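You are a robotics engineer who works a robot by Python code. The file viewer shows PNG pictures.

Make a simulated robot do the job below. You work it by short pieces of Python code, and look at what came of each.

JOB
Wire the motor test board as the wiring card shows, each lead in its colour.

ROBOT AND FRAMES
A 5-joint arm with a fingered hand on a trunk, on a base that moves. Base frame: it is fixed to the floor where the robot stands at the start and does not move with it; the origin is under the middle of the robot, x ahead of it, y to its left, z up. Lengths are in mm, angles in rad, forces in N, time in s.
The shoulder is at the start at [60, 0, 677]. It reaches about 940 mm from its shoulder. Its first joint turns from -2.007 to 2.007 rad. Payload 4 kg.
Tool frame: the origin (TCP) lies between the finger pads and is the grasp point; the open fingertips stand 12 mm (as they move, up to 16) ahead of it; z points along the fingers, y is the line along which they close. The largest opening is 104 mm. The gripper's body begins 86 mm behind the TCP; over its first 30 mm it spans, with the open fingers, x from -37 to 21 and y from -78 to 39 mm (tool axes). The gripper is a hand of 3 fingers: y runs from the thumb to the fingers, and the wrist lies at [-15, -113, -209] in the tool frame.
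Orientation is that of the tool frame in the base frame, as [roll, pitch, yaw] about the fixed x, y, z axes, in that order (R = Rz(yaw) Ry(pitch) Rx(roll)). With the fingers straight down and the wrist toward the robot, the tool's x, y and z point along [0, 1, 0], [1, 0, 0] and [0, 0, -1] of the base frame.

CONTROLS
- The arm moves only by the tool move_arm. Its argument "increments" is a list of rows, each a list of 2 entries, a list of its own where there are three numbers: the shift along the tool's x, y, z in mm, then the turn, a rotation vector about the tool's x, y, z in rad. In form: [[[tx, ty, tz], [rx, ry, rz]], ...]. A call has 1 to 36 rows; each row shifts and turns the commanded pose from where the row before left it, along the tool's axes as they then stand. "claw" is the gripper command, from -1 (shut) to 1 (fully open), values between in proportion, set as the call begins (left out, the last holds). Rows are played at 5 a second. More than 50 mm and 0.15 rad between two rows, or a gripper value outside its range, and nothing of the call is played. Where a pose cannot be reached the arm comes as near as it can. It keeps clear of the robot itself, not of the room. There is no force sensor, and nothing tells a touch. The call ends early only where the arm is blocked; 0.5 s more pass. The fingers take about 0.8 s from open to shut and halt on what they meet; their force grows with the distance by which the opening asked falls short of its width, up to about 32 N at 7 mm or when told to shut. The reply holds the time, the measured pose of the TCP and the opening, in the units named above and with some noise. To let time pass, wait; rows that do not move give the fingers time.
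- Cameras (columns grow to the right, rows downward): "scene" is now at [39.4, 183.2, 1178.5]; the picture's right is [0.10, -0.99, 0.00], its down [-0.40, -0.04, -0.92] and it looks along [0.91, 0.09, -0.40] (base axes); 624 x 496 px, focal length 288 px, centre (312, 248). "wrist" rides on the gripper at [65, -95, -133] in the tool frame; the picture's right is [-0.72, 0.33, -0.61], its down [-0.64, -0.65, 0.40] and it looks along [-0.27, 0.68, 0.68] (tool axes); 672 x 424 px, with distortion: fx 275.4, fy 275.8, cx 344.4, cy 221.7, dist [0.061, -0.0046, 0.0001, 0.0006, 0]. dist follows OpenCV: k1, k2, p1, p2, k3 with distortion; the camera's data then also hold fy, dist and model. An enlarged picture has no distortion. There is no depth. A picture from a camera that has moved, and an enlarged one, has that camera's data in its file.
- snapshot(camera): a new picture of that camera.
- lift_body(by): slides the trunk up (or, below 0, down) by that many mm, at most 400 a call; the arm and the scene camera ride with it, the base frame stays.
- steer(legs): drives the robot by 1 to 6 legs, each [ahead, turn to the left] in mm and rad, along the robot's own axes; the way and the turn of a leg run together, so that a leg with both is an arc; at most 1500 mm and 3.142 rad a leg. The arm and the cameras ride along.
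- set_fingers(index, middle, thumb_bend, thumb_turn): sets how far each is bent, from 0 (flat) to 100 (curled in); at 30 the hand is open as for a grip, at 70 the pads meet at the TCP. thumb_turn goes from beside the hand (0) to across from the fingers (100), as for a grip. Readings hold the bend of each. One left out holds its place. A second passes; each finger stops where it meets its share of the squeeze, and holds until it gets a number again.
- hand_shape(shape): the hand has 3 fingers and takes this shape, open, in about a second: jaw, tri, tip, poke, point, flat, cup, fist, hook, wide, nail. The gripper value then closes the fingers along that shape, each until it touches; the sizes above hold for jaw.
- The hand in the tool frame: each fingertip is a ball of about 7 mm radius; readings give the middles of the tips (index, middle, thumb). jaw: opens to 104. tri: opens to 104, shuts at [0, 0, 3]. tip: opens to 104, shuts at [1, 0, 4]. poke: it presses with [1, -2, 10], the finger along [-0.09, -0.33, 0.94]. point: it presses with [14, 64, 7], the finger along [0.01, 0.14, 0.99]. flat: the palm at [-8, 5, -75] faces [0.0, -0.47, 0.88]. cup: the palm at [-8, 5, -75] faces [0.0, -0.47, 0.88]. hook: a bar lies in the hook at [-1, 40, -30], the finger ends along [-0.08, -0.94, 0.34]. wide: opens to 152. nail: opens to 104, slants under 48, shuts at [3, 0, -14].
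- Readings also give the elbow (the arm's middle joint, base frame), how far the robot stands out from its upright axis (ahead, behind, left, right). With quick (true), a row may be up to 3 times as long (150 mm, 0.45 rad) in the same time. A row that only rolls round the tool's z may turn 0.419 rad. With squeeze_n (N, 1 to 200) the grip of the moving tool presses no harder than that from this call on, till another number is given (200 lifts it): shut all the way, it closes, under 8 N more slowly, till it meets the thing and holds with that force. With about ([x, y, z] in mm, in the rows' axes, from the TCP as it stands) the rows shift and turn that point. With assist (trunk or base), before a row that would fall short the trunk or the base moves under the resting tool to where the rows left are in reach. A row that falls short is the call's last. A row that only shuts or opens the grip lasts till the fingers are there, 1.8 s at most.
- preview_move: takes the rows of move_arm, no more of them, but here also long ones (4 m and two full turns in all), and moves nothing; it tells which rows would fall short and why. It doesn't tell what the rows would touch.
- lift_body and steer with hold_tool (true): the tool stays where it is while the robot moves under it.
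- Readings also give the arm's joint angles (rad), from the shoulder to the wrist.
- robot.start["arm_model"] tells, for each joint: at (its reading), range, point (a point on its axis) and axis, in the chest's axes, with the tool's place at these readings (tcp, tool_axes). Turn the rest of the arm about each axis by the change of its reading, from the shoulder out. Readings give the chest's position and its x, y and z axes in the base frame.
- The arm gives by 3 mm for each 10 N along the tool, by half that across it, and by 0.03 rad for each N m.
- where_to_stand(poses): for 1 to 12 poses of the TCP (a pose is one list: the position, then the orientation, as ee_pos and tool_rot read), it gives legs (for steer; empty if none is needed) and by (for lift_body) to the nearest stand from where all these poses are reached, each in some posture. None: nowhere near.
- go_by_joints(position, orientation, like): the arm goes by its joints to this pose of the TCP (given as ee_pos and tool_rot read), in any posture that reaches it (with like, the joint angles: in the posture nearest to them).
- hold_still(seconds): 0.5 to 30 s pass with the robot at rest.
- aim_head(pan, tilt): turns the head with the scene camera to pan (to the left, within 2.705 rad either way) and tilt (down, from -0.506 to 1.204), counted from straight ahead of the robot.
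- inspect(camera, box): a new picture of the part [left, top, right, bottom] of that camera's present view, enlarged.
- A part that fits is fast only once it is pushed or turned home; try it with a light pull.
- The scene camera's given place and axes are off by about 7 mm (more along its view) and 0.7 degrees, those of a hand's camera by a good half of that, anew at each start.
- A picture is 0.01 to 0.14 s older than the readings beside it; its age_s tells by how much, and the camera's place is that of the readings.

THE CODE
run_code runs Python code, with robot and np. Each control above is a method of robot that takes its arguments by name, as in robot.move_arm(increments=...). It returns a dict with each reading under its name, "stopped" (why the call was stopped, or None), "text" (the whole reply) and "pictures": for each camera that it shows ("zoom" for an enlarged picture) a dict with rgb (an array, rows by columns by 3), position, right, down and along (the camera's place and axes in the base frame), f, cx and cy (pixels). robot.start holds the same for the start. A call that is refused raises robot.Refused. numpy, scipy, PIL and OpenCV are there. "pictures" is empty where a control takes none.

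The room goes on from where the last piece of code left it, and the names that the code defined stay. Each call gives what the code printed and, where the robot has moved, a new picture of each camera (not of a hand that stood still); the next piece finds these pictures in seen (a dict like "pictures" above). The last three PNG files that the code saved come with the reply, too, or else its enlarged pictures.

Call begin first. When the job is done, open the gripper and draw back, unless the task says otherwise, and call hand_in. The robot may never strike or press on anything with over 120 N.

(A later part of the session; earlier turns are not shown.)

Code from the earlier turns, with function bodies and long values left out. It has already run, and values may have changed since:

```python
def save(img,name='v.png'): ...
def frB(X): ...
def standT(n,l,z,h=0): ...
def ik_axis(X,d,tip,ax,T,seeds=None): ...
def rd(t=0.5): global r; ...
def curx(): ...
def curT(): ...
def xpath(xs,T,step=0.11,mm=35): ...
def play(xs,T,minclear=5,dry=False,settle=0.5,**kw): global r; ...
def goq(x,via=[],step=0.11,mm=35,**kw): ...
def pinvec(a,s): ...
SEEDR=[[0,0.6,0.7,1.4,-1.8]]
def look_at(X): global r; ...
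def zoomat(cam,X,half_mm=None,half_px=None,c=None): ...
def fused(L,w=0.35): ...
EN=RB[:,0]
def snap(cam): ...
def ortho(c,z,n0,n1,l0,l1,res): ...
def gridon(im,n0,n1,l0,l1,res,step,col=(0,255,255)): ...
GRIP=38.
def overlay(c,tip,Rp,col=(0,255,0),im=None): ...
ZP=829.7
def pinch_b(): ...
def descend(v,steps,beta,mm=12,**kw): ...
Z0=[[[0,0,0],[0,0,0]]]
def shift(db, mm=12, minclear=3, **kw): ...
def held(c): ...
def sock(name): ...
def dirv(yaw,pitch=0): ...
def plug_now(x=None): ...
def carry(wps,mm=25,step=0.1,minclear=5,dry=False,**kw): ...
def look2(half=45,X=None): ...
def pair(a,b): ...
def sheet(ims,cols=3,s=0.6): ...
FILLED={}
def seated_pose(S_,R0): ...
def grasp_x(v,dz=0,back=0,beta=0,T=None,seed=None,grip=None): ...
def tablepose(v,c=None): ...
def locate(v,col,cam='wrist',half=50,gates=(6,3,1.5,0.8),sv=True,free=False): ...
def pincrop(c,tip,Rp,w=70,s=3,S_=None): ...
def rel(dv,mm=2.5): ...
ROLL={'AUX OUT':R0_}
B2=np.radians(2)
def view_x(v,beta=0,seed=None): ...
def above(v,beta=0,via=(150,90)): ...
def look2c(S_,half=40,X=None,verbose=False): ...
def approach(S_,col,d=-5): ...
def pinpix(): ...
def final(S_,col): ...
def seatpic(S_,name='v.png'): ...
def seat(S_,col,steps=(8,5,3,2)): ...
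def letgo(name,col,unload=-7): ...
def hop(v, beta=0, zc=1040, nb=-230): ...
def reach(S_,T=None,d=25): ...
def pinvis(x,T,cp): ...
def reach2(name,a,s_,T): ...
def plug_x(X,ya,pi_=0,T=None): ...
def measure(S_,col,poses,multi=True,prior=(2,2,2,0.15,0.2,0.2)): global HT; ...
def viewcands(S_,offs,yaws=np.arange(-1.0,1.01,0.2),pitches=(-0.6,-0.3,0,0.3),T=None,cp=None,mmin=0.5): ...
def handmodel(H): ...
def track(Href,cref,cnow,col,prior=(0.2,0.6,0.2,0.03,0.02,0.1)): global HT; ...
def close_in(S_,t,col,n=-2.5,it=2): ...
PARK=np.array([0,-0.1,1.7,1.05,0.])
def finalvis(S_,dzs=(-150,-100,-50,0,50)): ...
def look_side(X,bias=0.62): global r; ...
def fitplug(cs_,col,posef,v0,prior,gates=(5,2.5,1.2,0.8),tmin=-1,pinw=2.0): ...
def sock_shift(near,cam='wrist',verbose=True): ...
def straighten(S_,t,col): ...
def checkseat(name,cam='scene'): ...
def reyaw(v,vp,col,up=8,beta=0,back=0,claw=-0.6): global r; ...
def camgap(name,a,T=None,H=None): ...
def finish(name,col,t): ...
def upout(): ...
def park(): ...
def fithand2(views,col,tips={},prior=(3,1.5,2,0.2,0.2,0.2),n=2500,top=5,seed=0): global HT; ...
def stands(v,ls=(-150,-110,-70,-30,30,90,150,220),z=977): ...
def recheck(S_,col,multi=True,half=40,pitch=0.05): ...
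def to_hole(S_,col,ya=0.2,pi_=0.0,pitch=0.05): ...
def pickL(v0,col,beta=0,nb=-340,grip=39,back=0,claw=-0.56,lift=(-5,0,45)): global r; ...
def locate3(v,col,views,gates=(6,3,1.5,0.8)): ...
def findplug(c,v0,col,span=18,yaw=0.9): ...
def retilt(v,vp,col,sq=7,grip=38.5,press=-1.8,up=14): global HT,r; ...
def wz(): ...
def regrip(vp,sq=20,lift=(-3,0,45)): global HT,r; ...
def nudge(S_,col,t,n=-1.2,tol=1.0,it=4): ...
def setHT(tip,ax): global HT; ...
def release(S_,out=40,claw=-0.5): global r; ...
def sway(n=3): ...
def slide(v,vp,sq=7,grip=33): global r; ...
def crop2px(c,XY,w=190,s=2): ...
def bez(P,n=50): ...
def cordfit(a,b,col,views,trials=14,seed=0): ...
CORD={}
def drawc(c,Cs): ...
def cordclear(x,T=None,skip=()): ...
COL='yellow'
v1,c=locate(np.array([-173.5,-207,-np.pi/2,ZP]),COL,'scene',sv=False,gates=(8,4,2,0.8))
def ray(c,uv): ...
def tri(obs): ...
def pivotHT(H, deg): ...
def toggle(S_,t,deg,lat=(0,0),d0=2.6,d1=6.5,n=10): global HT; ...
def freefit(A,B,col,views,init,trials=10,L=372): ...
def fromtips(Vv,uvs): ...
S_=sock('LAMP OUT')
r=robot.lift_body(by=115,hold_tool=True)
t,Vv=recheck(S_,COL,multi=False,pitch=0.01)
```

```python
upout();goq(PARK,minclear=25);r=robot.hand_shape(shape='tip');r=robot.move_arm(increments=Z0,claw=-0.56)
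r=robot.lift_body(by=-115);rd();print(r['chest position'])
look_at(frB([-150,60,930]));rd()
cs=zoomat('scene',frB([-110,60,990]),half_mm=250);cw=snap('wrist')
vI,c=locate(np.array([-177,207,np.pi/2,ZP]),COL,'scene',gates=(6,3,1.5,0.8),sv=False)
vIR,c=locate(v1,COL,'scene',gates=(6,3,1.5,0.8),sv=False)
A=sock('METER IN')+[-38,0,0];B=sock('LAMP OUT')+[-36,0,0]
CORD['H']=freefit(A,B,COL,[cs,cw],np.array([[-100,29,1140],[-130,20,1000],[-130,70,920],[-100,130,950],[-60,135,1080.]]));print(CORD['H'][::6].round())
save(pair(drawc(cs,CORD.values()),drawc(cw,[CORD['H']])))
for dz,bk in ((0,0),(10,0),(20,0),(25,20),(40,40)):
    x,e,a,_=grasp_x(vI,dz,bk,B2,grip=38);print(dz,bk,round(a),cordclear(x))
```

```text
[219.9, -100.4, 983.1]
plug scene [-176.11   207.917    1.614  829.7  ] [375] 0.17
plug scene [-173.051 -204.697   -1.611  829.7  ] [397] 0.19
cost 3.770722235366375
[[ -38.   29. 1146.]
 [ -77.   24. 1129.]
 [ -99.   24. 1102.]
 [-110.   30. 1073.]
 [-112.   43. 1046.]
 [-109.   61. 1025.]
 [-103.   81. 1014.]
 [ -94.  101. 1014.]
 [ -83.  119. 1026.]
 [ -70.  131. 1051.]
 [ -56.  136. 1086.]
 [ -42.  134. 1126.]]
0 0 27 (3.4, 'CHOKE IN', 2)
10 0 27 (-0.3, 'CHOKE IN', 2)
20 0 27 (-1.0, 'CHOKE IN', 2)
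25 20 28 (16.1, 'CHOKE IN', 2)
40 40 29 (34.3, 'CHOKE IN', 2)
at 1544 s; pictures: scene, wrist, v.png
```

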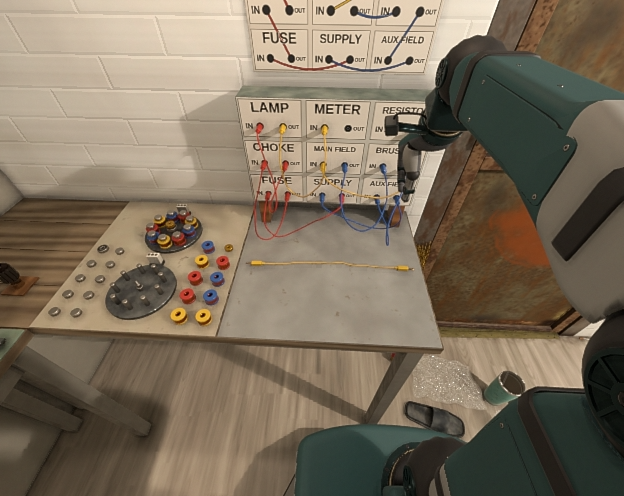

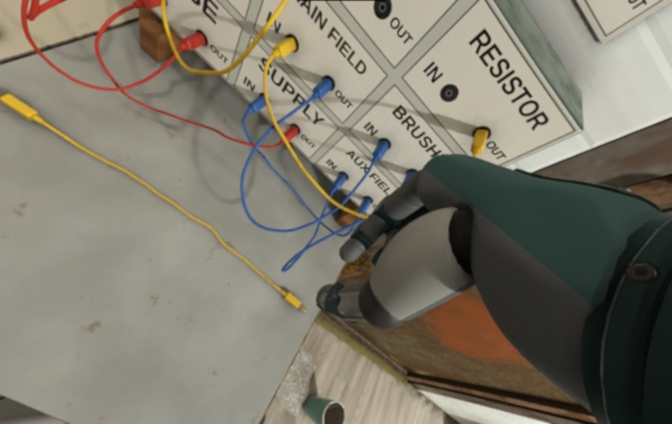

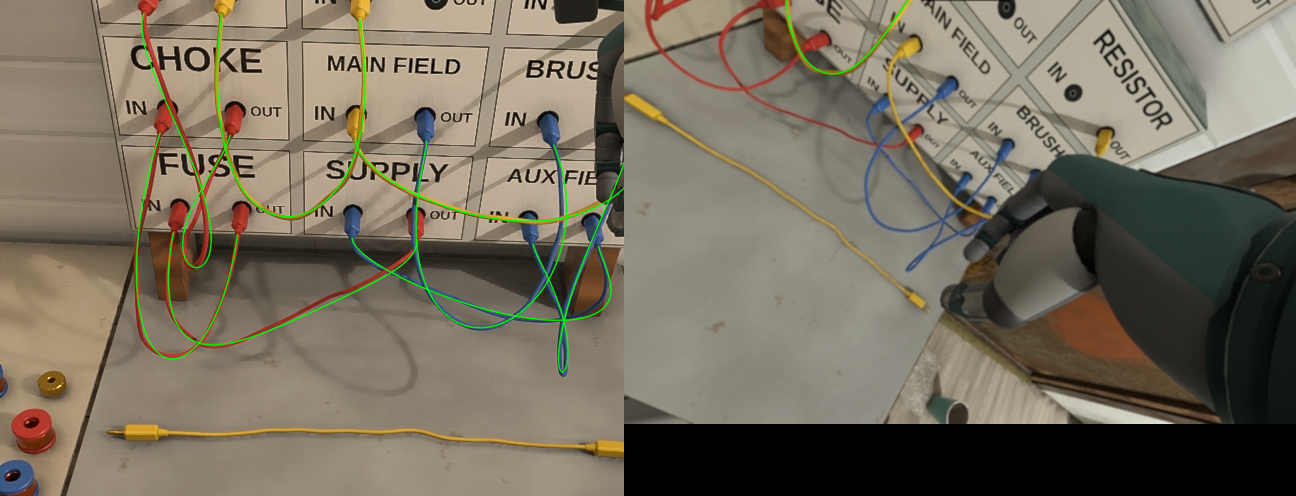

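```python
T=curT();x=grasp_x(vI,0,0,B2)[0]
via=[grasp_x(vI,220,140,B2,seed=x)[0],grasp_x(vI,90,90,B2,seed=x)[0]];xv=grasp_x(vI,35,35,B2,seed=x,grip=60)[0]
xs=xpath([curx()]+via+[xv],T,0.11,35);print(min(cordclear(q) for q in xs))
play(xs,T,minclear=10)
va,c=locate(vI,COL,sv=False);assert np.hypot(*(va-vI)[:2])<3
v=vI*0.4+va*0.6
descend(v,[(26,22),(19,1),(5,0)],B2,grip=38,mm=8);descend(v,[(0.5,0)],B2,grip=38)
r=robot.move_arm(increments=Z0,claw=-1,squeeze_n=25);rd()
p0,R0=fused(r);tip,Rp=tablepose(v[:4]);t_,R_=R0.T@(tip-p0),R0.T@Rp
t_[1]+=-0.5-(t_-GRIP*R_[:,0])[1];HT=(t_,R_)
print('shut',r['width'],r['fingertips'][0],r['fingertips'][2],pinch_b().round(1))
shift([-8,0,12],mm=6,settle=0);shift([-35,0,25],mm=8)
if sway(3)>1.5: r=robot.set_fingers(thumb_turn=100);sway(2)
Vv=look2(45);save(pair(*[overlay(c,*held(c)) for c in Vv]));print(plug_now(),r['fingertips'])
```

```text
(39.8, 'CHOKE IN', 2)
plug wrist [-176.319  207.197    1.618  829.7  ] [540] 0.18
pinch [-174.8  200.2  839.6] err [ 1.1 -0.3  1.5] ee err [ 0.5 -1.2  1.1]
pinch [-176.6  200.1  833.3] err [-0.7 -0.3 -0.3] ee err [-0.9 -0.9 -0.4]
shut 9.3 [2.4, 9.9, 3.7] [1.3, -10.9, 1.9] [-176.2  200.3  833. ]
thumb x [2.0, 2.0, 2.0] 10.0
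(array([-220.61 ,  237.832,  867.163]), 1.616200598205096, 0.045983032185339695) [[0.7, 9.7, 3.6], [-9.5, -3.2, -59.2], [2.0, -12.4, 1.8]]
at 1559 s; pictures: scene, wrist, v.png
```

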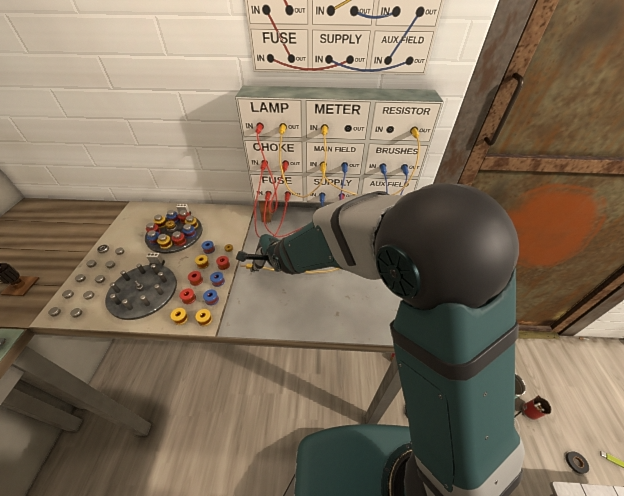

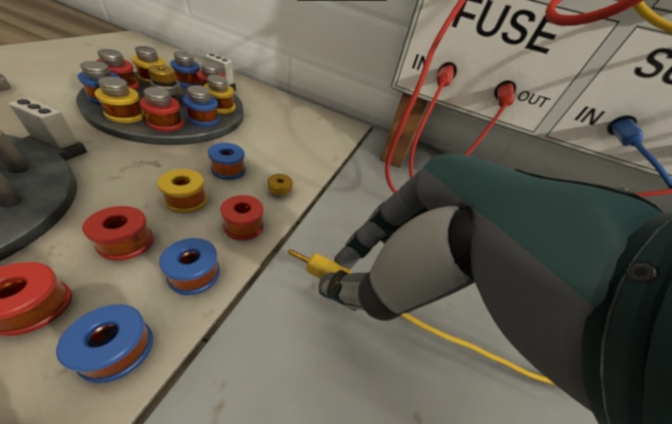

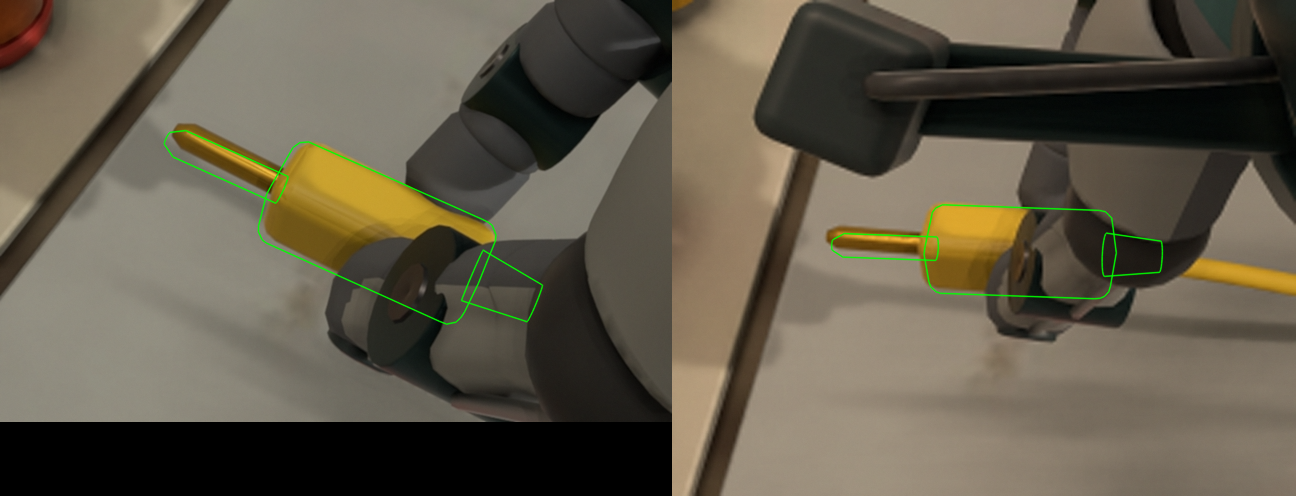

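```python
S_=sock('METER OUT')
W=[([-232,236,940],1.6,0.25),([-236,232,1040],1.55,0.5),([-236,228,1095],1.5,0.6)]
carry(W,mm=15,dry=True);carry(W,mm=15)
c=zoomat('scene',frB([-185,-70,ZP]),half_mm=130);a=(-260,-120,-220,80,0.4)
save(pair(c['rgb'],gridon(ortho(c,ZP,*a),*a,20)));print(curx(),r['fingertips'])
```

```text
[-0.597 -0.073  2.292 -0.39   1.095]
rows 16 clear (49.9, 'table', 8) tcp n max -219 z min 871
[-0.599 -0.075  2.29  -0.386  1.096] [[0.7, 9.7, 3.6], [-9.5, -3.2, -59.2], [1.1, -12.5, 2.5]]
at 1563 s; pictures: scene, wrist, v.png
```

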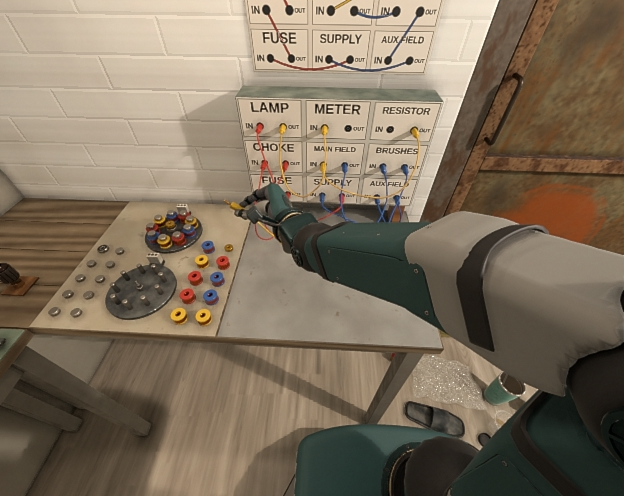

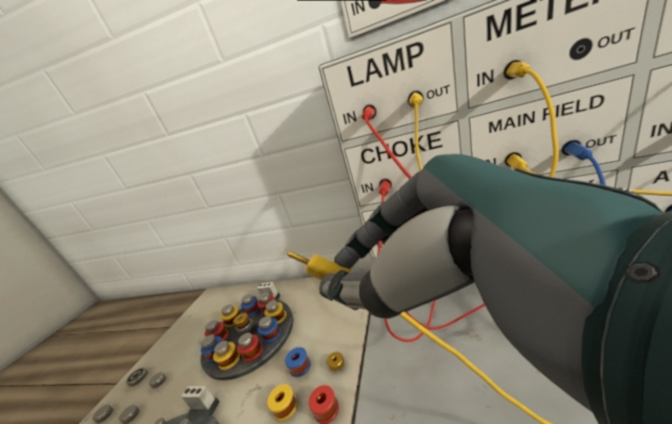

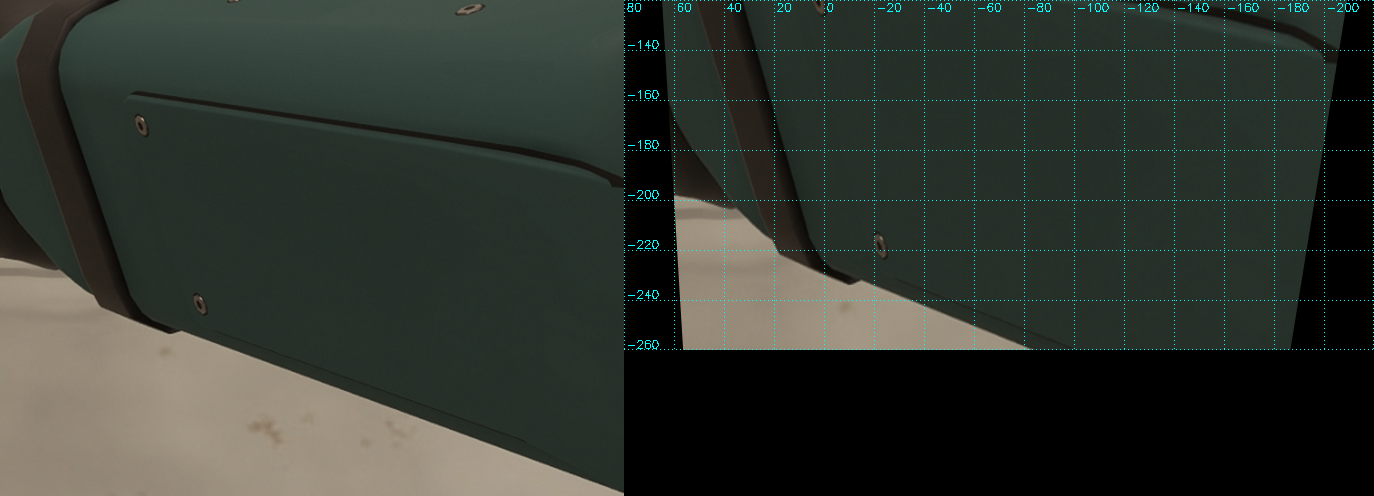

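```python
def atrear(X,ya,pi_): return (np.array(X,float)+54*dirv(ya,pi_),ya,pi_)
p0,ya,pi_=plug_now(curx());rear=p0-54*dirv(ya,pi_);print(rear)
carry([atrear(rear,1.45,0.1)],mm=10,step=0.07)
r=robot.lift_body(by=100,hold_tool=True);rd();print(r['stopped'],r['chest position'],curx())
c=zoomat('scene',frB([-185,-70,ZP]),half_mm=130);a=(-260,-120,-220,80,0.4)
save(pair(c['rgb'],gridon(ortho(c,ZP,*a),*a,20)))
```

```text
[-239.77   184.18  1065.692]
None [219.2, -100.3, 1081.7] [-0.604  0.138  1.991  0.307  0.948]
at 1569 s; pictures: scene, wrist, v.png
```

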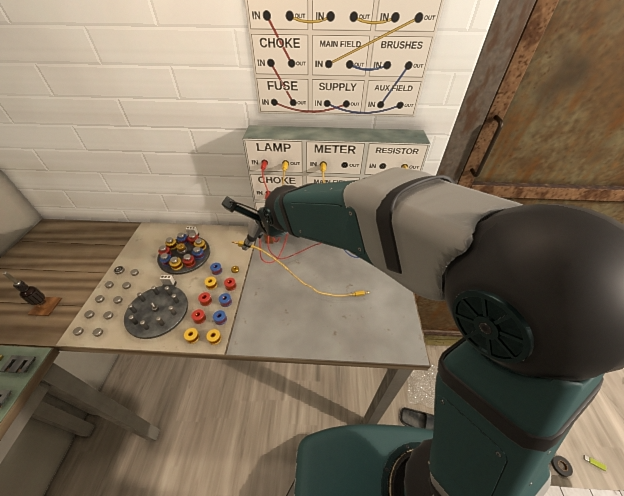

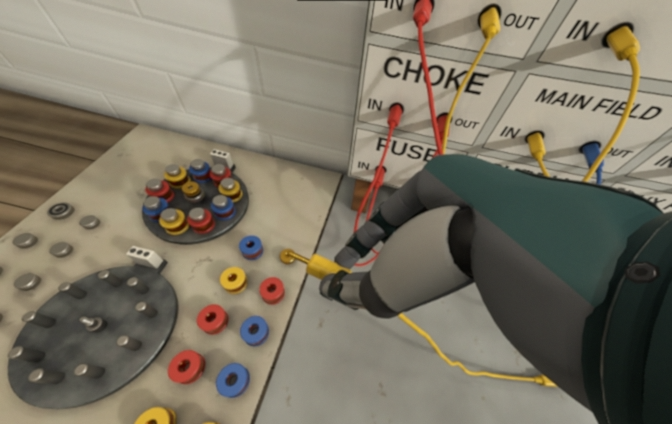

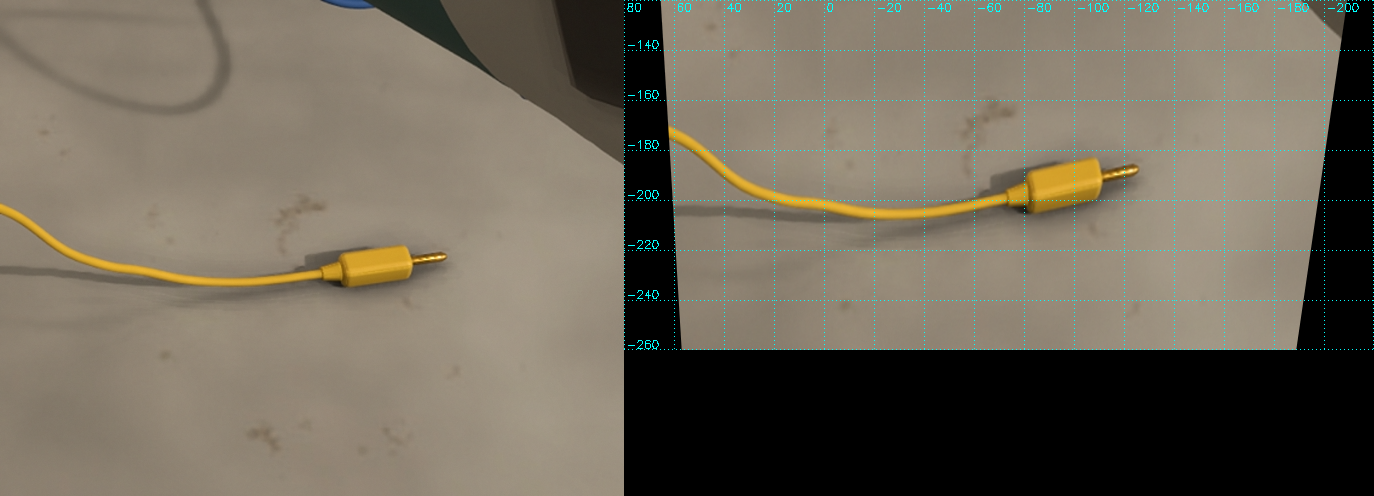

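```python
def showI(X=(-185,-60,ZP+10)):
    c=zoomat('scene',frB(list(X)),half_mm=110);return c
carry([atrear([-212,204,1078],1.35,0.15)],mm=6);c1=showI()
carry([atrear([-205,120,1115],1.1,0.1),atrear([-160,30,1150],0.8,0.05)],mm=14);c2=showI()
carry([(S_+[-55,5,15],0.6,0.05)],mm=12);c3=showI()
save(sheet([c['rgb'] for c in (c1,c2,c3)],3,0.75),'a.png')
look_side(frB(S_+[-55,0,-60]),0.3);sway(2)
Vv=look2c(S_,45);fithand2(Vv,COL,prior=(2,2,2,0.15,0.25,0.12),n=2500,top=6);save(pair(*[overlay(c,*held(c)) for c in Vv]))
```

```text
thumb x [1.1, 1.1] 8.7
  tw [-1.2  0.1 -1.1] ts [ 0.   0.4 -0.2]
fit2 49.5 [-0.759  0.275 -0.023  0.003 -0.028  0.001] [416, 325] 0.19 tip [32.9 -0.6 21.9] axis [0.909 0.006 0.416] tilt 24.6 grip 37.4
at 1582 s; pictures: scene, wrist, a.png, v.png
```

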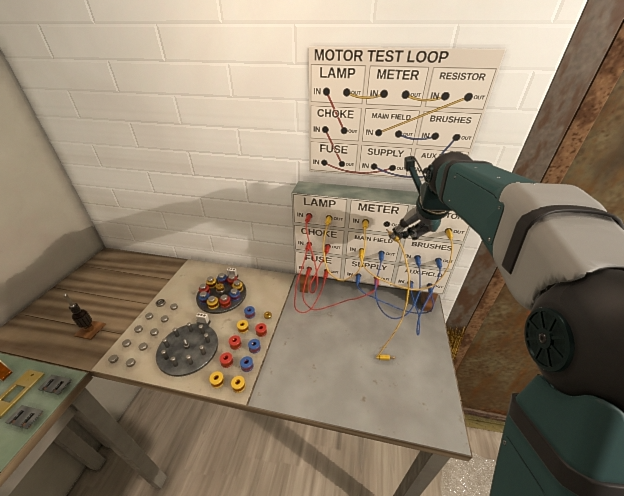

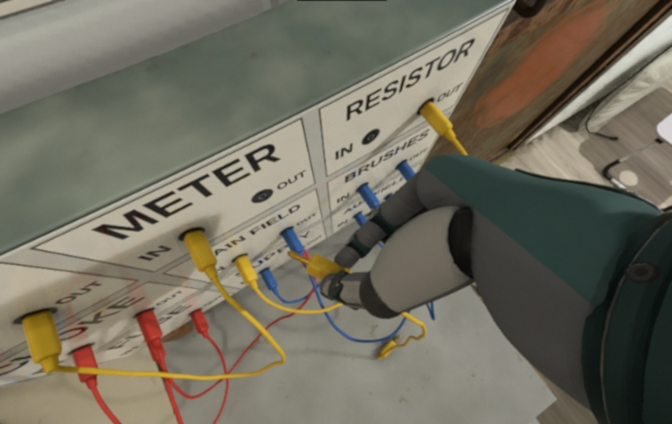

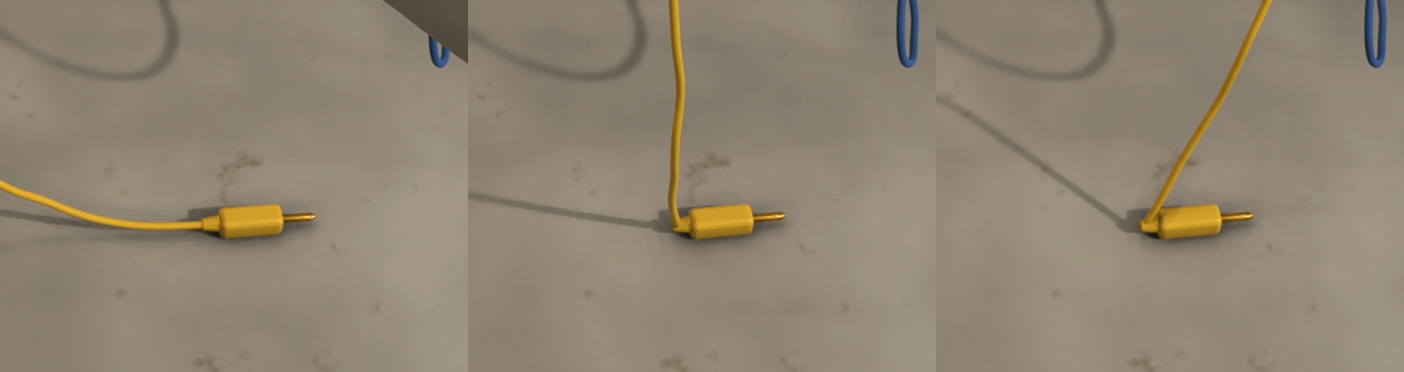

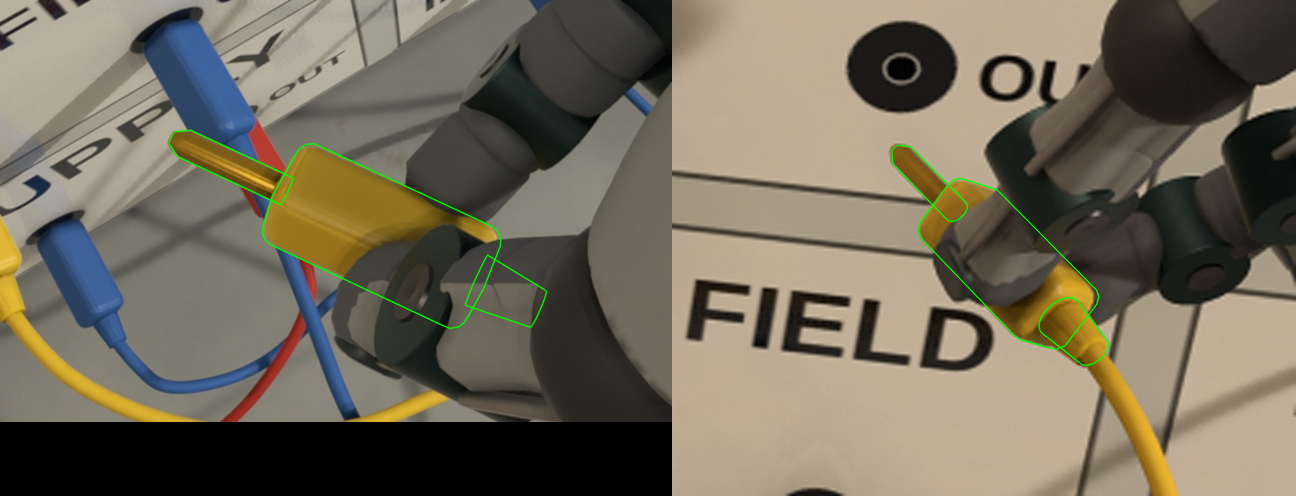

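```python
print(reach(S_),camgap('METER OUT',0,H=HT))
t,Vv=to_hole(S_,COL,ya=0.25,pi_=0.08,pitch=0.02)
save(np.hstack([pincrop(c,*held(c),w=120,s=3,S_=S_) for c in Vv]))
```

```text
(array([-0.13,  0.51,  1.15,  1.13,  1.98]), np.float64(0.01), (12.3, 'board', 0)) (np.float64(109.2), array([   1.,  -70., 1324.]))
  tw [-0.9 -0.2 -1. ] ts [-0.   0.4 -0.2]
fit2 40.1 [-0.115  0.205  0.402 -0.019  0.01   0.   ] [473, 192] 0.19 tip [32.8 -0.8 21.9] axis [0.905 0.005 0.425] tilt 25.1 grip 37.3
tip-sock [-7.3  0.5  1.2] [0.261 0.074]
  tw [-0.5 -0.4 -0.8] ts [-0.   0.4 -0.2]
fit2 41.6 [-0.109 -0.116 -0.272  0.025 -0.002 -0.002] [482, 191] 0.19 tip [32.6 -0.6 22. ] axis [0.906 0.007 0.423] tilt 25.0 grip 37.2
tip-sock [-3.  -0.2  1. ] [0.258 0.074]
  tw [-0.3 -0.2 -0.9] ts [-0.   0.4 -0.2]
fit [-1.074  0.735  0.484  0.031  0.009 -0.016] [423, 181] 0.21 tip [31.7 -0.7 21.4] axis [0.901 0.023 0.432] tilt 25.6 cam front -13.5
tip-sock [-2.8  0.2 -0.8] [0.251 0.058]
at 1587 s; pictures: scene, wrist, v.png
```

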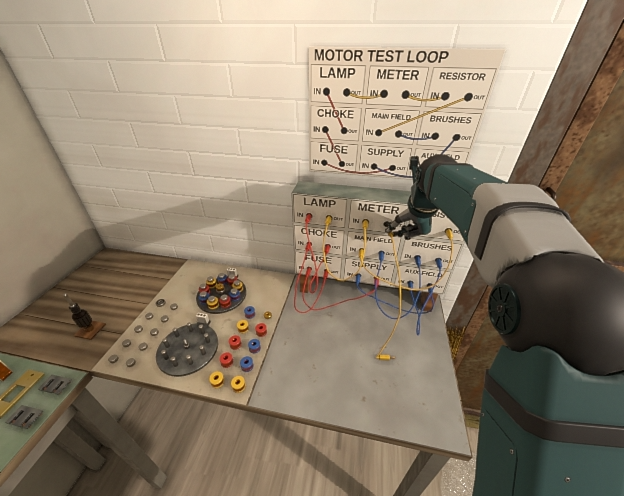

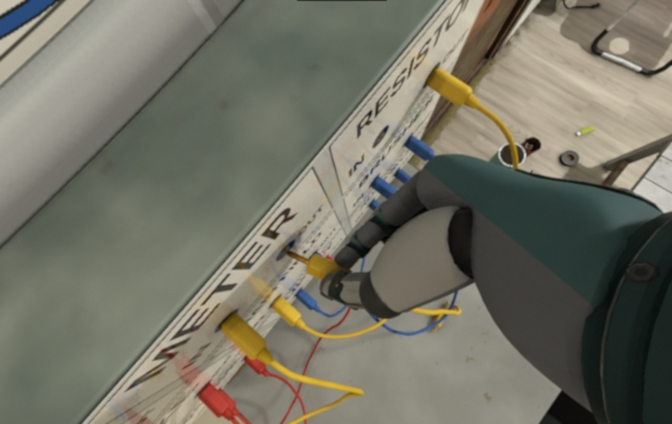

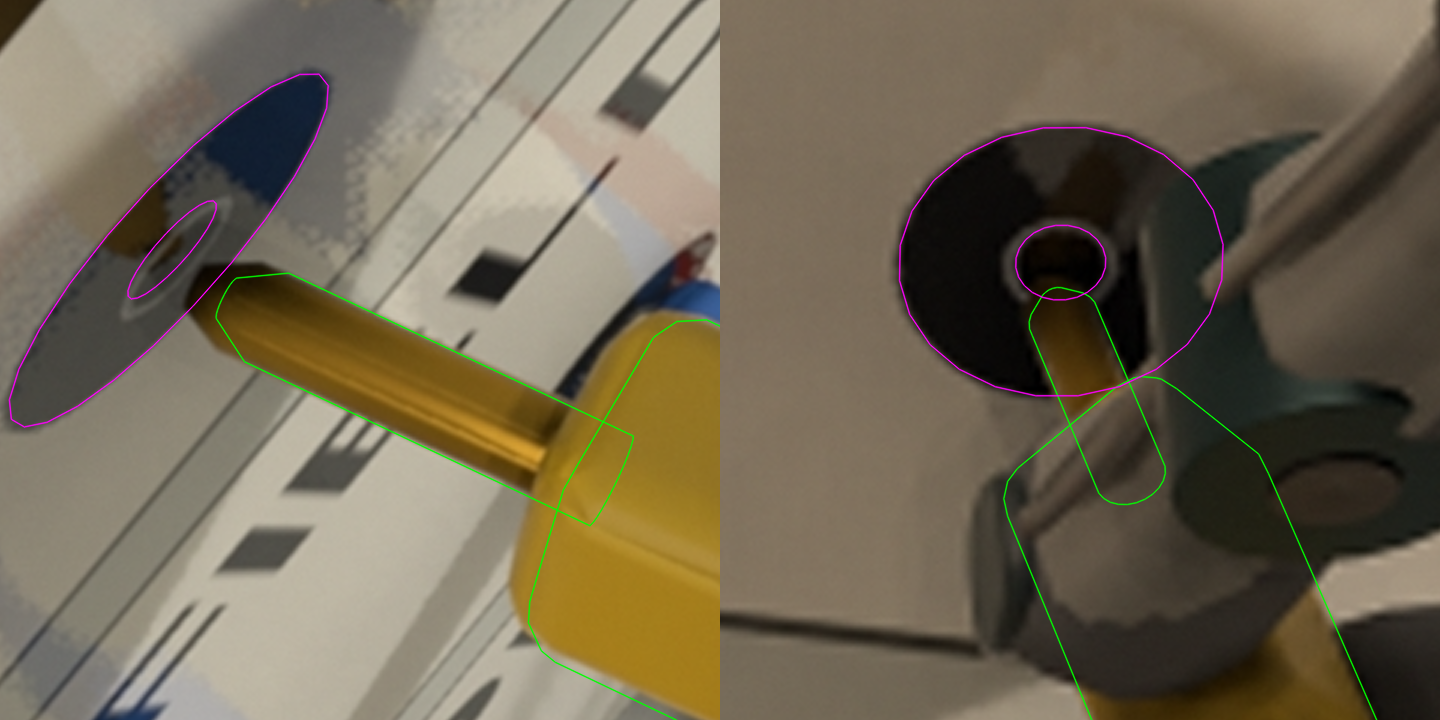

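```python
setHT([32.6,-0.6,22.],[0.906,0.007,0.423]);fithand2(Vv,COL,prior=(1,0.7,0.5,0.1,0.02,0.05),n=700,top=3)
off=plug_now()[0]-S_-t;print(off.round(1))
save(np.hstack([pincrop(c,*held(c),w=120,s=3,S_=S_) for c in Vv]),'a.png')
assert np.hypot(*off[1:])<1.2
d=straighten(S_,t,COL)
```

```text
fit2 37.4 [-0.778  0.606  0.425 -0.005  0.011 -0.015] [432, 181] 0.22 tip [31.9 -0.7 21.6] axis [0.901 0.021 0.433] tilt 25.7 grip 36.4
[-2.5  0.3 -1. ]
entered [ 4.8 -0.9  0.7] [-0.003 -0.002] 8.4
depth [ 8.11 -0.79 -0.36 -0.23 -0.02  0.01] [386, 97] 0.26
at 1591 s; pictures: scene, wrist, a.png, v.png
```

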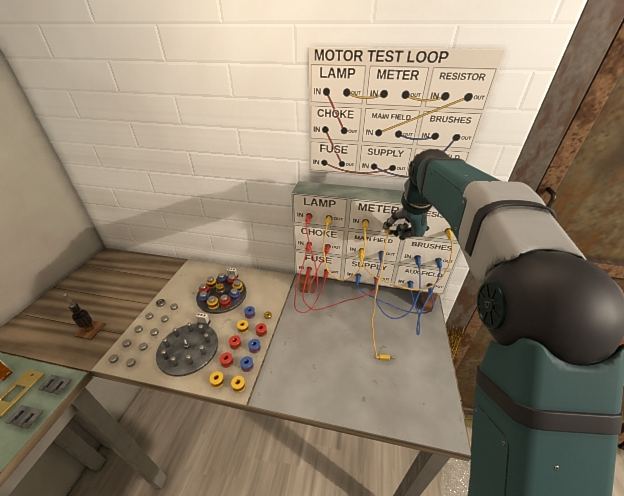

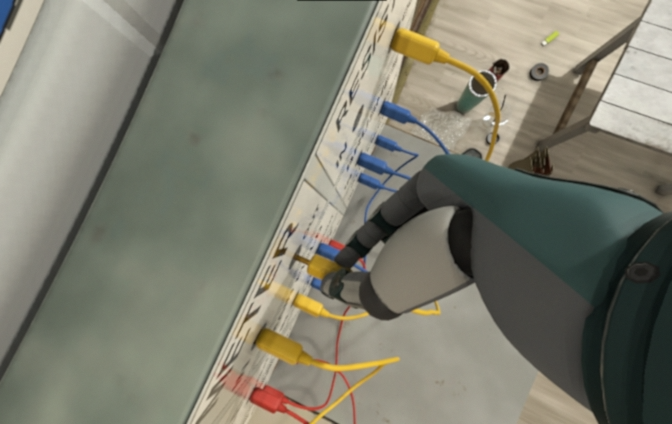

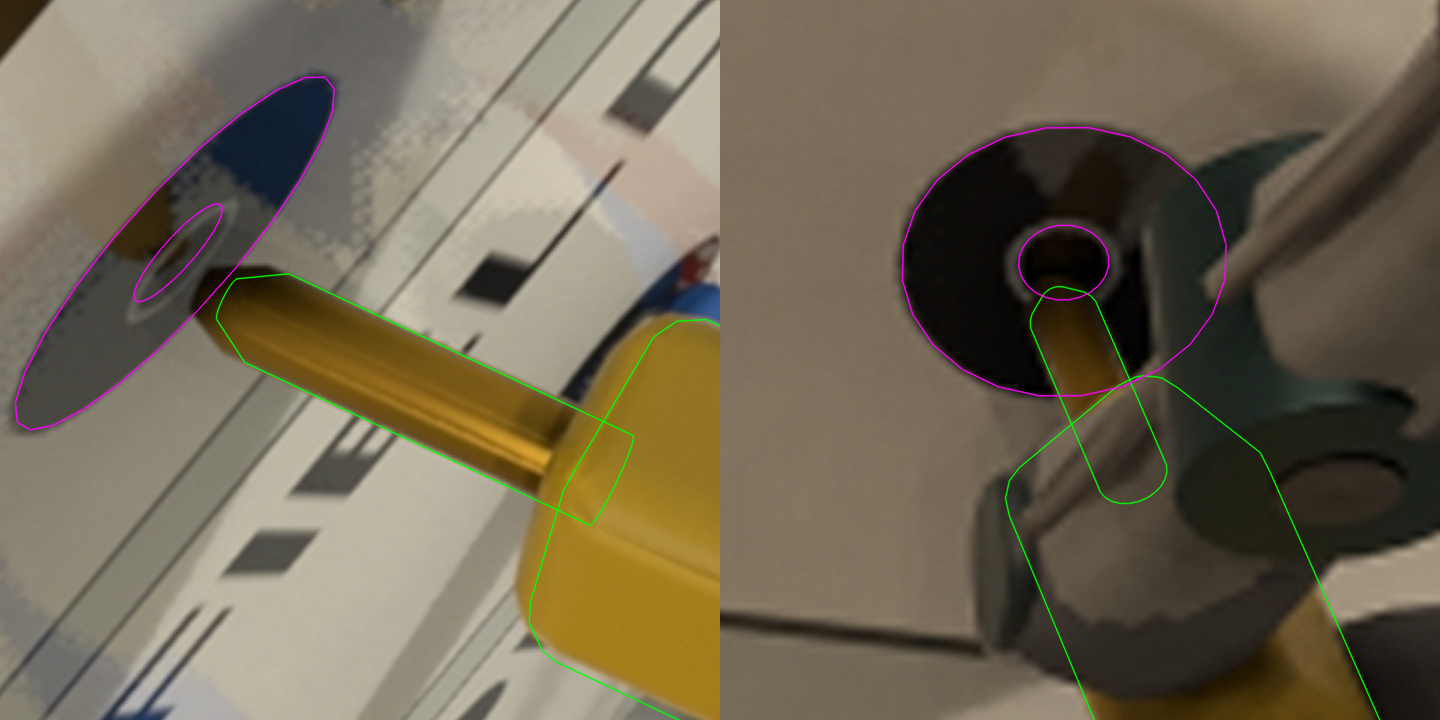

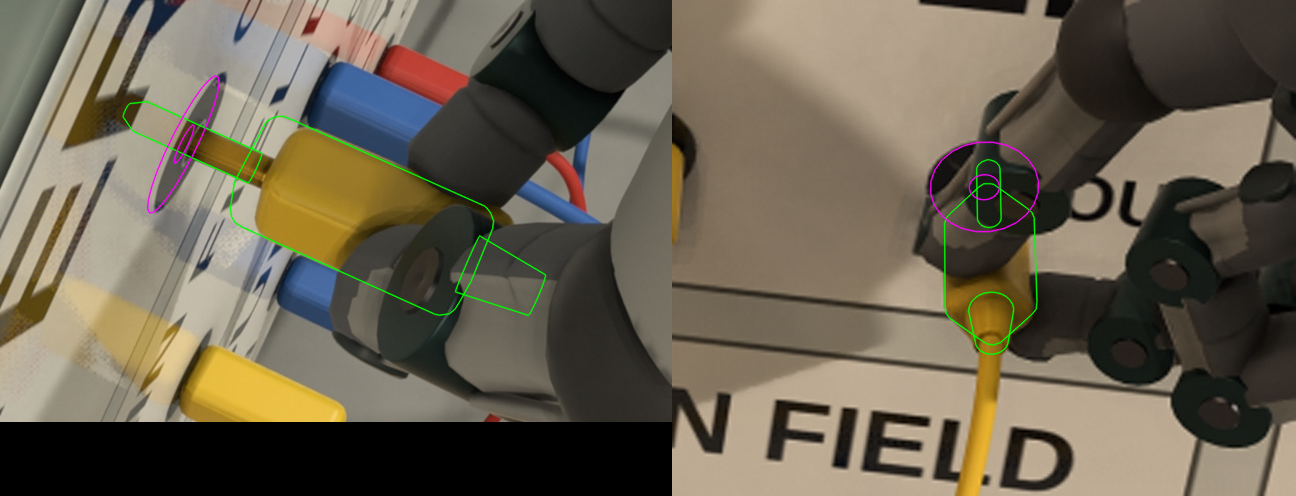

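```python
d=seat(S_,COL,(8,5,3,2))
```

```text
push 8 -> [10.5 -1.9  1.2] -0.002 -0.004 8.3 [0.5, 8.8, 3.6] [-0.1, -10.3, 2.6]
push 5 -> [15.4 -1.6  1.8] -0.003 -0.003 7.7 [0.5, 8.8, 3.6] [0.6, -11.1, 2.0]
push 3 -> [16.3 -1.4  1.1] -0.003 -0.005 7.6 [0.9, 9.3, 3.0] [-0.6, -10.9, 1.7]
push 2 -> [17.3 -1.4  1.5] -0.002 -0.006 7.9 [0.9, 9.3, 3.0] [-1.6, -10.4, 1.9]
depth [15.16 -0.31  0.22  0.01  0.02  0.01] [169, 106] 0.27
at 1596 s; pictures: scene, wrist, v.png
```

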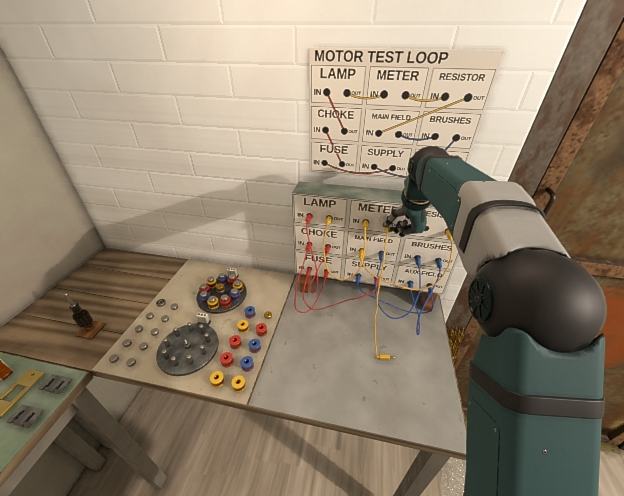

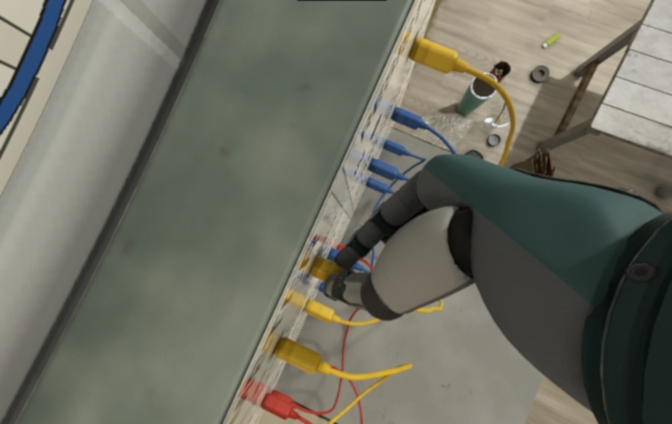

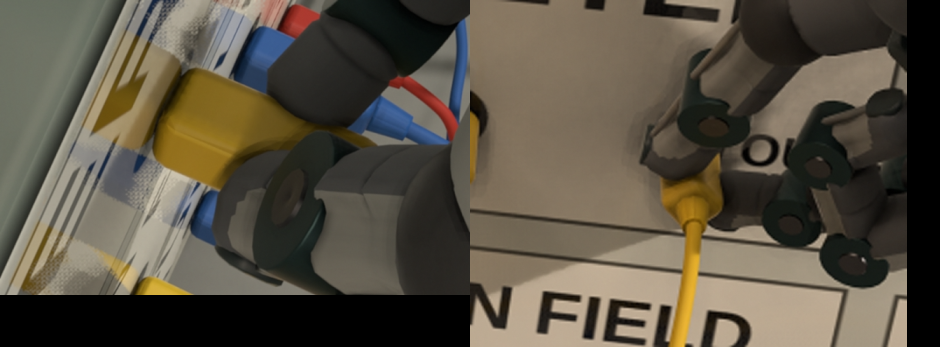

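```python
letgo('METER OUT',COL)
```

```text
push -7 -> [14.8 -0.6 -0.1] -0.002 -0.002 7.8 [0.9, 9.0, 2.3] [1.5, -10.8, 1.3]
open 28.5 [[0.2, 20.2, 4.3], [-9.5, -3.7, -47.9], [-0.3, -20.8, 2.8]] tip
wrist [] shift [-0.33 -0.24 -0.85]
scene [] shift [-0.03  0.43 -0.17]
  tw [-0.3 -0.2 -0.9] ts [-0.   0.4 -0.2]
depth [15.41 -0.14 -0.04 -0.14  0.01 -0.  ] [305, 114] 0.19
at 1602 s; pictures: scene, wrist, a.png
```

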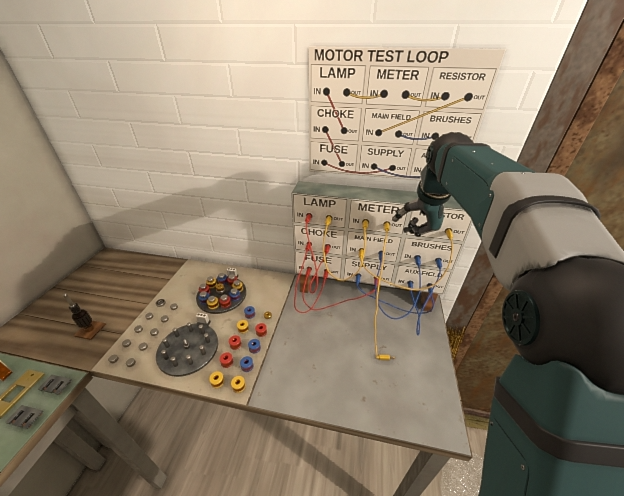

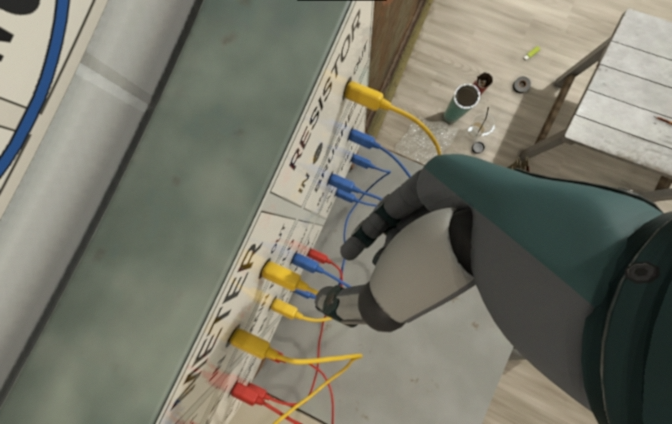

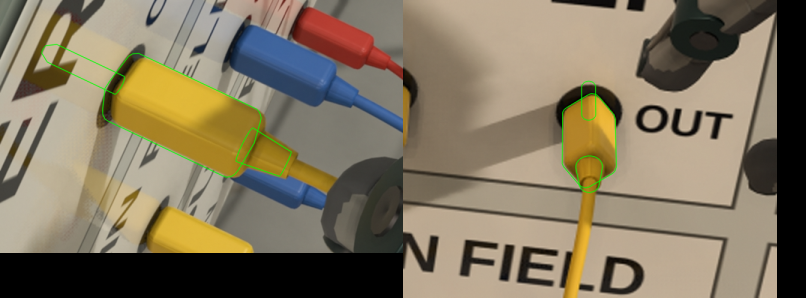

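```python
ims=[zoomat('wrist',frB(sock(n)+[-6,0,0]),half_mm=22)['rgb'] for n in ('METER OUT','METER IN','RESISTOR OUT','MAIN OUT')]
save(sheet(ims,2,1.0))
for n in ('METER OUT','METER IN','RESISTOR OUT','MAIN OUT','MAIN IN','BRUSHES IN'):
    Sx=sock(n);c=zoomat('wrist',frB(Sx+[-18,0,0]),half_mm=40)
    vv,cnt,rms=fitplug([c],FILLED[n],seated_pose(Sx,ROLL.get(n,np.eye(3))),[16,0,0,0,0,0],[4,0.8,0.1,0.3,0.005,0.02],(3,1.5,0.8),0.35);print(n,vv.round(2),cnt,round(rms,2))
```

```text
METER OUT [14.32 -0.51 -0.   -0.17 -0.    0.  ] [370] 0.11
METER IN [13.38 -0.84 -0.01 -0.44 -0.    0.01] [418] 0.13
RESISTOR OUT [13.5   0.18 -0.    0.19  0.    0.01] [368] 0.17
MAIN OUT [14.32 -0.36 -0.    0.28  0.    0.  ] [356] 0.14
MAIN IN [14.34 -0.49 -0.   -0.08  0.   -0.  ] [366] 0.13
BRUSHES IN [14.17  0.04  0.   -0.15  0.    0.  ] [299] 0.14
at 1602 s; pictures: v.png
```

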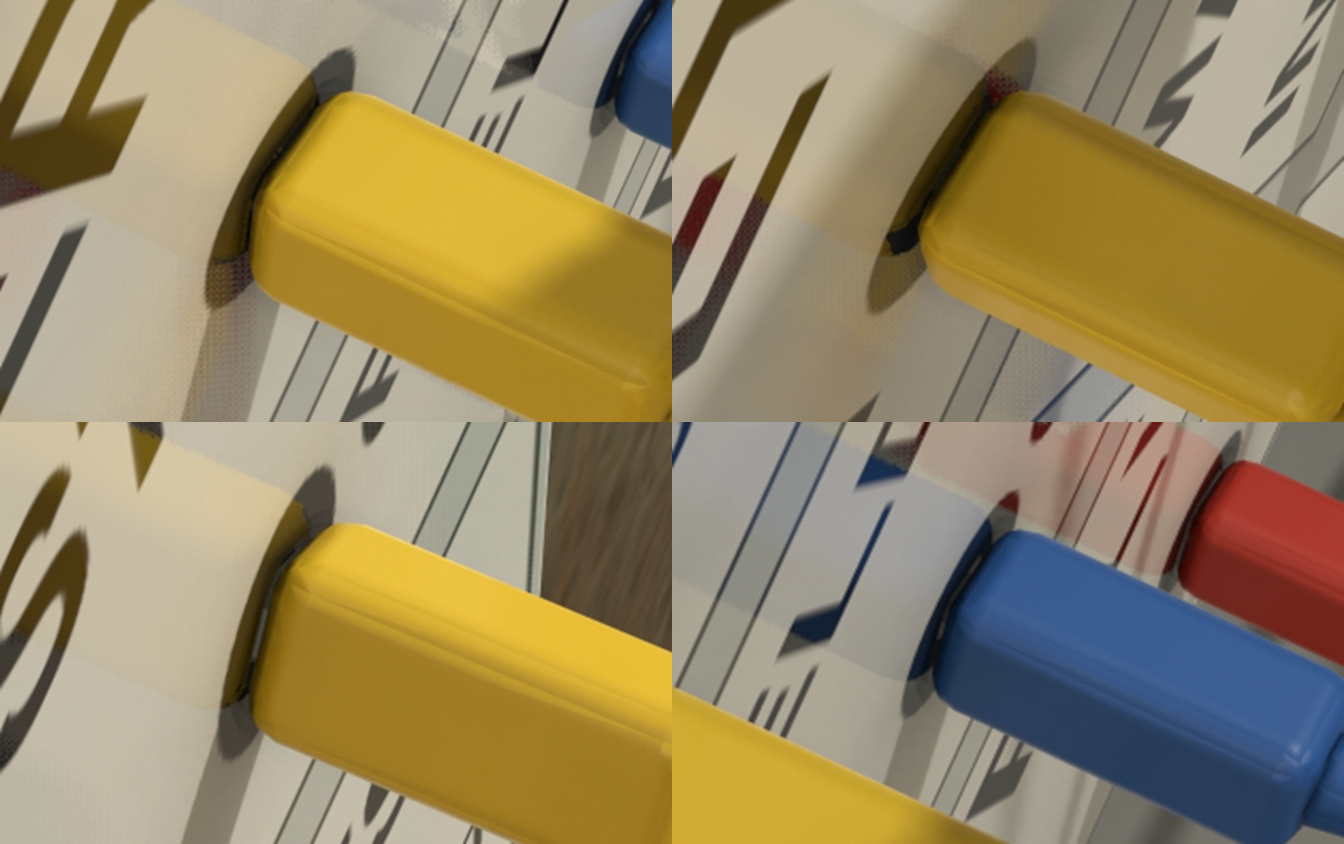

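```python
upout();goq(PARK,minclear=25);r=robot.lift_body(by=-100);rd();print(r['chest position'])
look_at(frB([-150,-30,930]));rd()
c=zoomat('scene',frB([-192,-72,ZP]),half_mm=55);vJ=findplug(c,[-192,-72,-1.5,ZP],COL,span=12,yaw=0.4)
csA=zoomat('scene',frB([-130,-40,980]),half_mm=220);cwA=snap('wrist')
A=sock('METER OUT')+[-38,0,0];B=np.array([vJ[0]-21*np.cos(vJ[2]),vJ[1]-21*np.sin(vJ[2]),ZP])
CJ=freefit(A,B,COL,[csA,cwA],np.array([A+(B-A)*s+[-15,0,0] for s in (0.17,0.33,0.5,0.67,0.83)]));CORD['J']=CJ;print(CJ[::-1][:36:3].round())
save(pair(drawc(csA,[CJ]),drawc(cwA,[CJ])),'a.png')
for l_ in (60,100,150,200,250):
    T=standT(-728,l_,980);x,e,a,_=grasp_x(vJ,0,0,B2,T=T,grip=37);o=[l_,round(a),cordclear(x,T),cordclear(x,T,skip=('J',))]
    for z in (1090,1150):
        T=standT(-728,l_,z);ax=pinvec(a,-1);x,e=ik_axis(frB(sock('RESISTOR IN')+[24,0,0]),EN,ax*38+[0,0,4],ax,T,SEEDR);o+=[z,x.round(2).tolist(),round(e,1)]
    print(o)
```

```text
[219.6, -102.5, 982.8]
found [-199.62   -70.329   -1.401  829.7  ] [359] 0.2 tilt [ 0.   0.6 -1. ]
cost 2.423293607979611
[[-203.  -50.  830.]
 [-195.  -47.  836.]
 [-188.  -44.  844.]
 [-182.  -42.  853.]
 [-177.  -39.  864.]
 [-173.  -37.  875.]
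 [-169.  -35.  888.]
 [-165.  -34.  902.]
 [-160.  -32.  917.]
 [-156.  -31.  933.]
 [-151.  -30.  949.]
 [-146.  -29.  966.]]
[60, 20, (-6.1, 'J', 2), (38.9, 'MAIN OUT', 11), 1090, [0.22, 0.75, 0.76, 1.34, -2.03], np.float64(0.0), 1150, [0.22, 0.72, 0.97, 1.16, -2.03], np.float64(0.0)]
[100, 25, (-8.5, 'J', 2), (43.3, 'MAIN OUT', 11), 1090, [0.28, 0.71, 0.85, 1.23, -2.14], np.float64(0.0), 1150, [0.28, 0.7, 1.03, 1.06, -2.14], np.float64(0.0)]
[150, 30, (-7.5, 'J', 2), (49.0, 'MAIN OUT', 5), 1090, [0.35, 0.67, 0.94, 1.09, -2.3], np.float64(0.0), 1150, [0.35, 0.68, 1.1, 0.92, -2.3], np.float64(0.0)]
[200, 36, (-4.5, 'J', 2), (55.2, 'MAIN OUT', 5), 1090, [0.42, 0.65, 1.03, 0.92, -2.47], np.float64(0.0), 1150, [0.42, 0.66, 1.17, 0.76, -2.47], np.float64(0.0)]
[250, 43, (-0.2, 'J', 2), (63.1, 'MAIN OUT', 5), 1090, [0.49, 0.64, 1.11, 0.73, -2.68], np.float64(0.0), 1150, [0.49, 0.67, 1.23, 0.58, -2.68], np.float64(0.0)]
at 1613 s; pictures: scene, wrist, v.png, a.png
```

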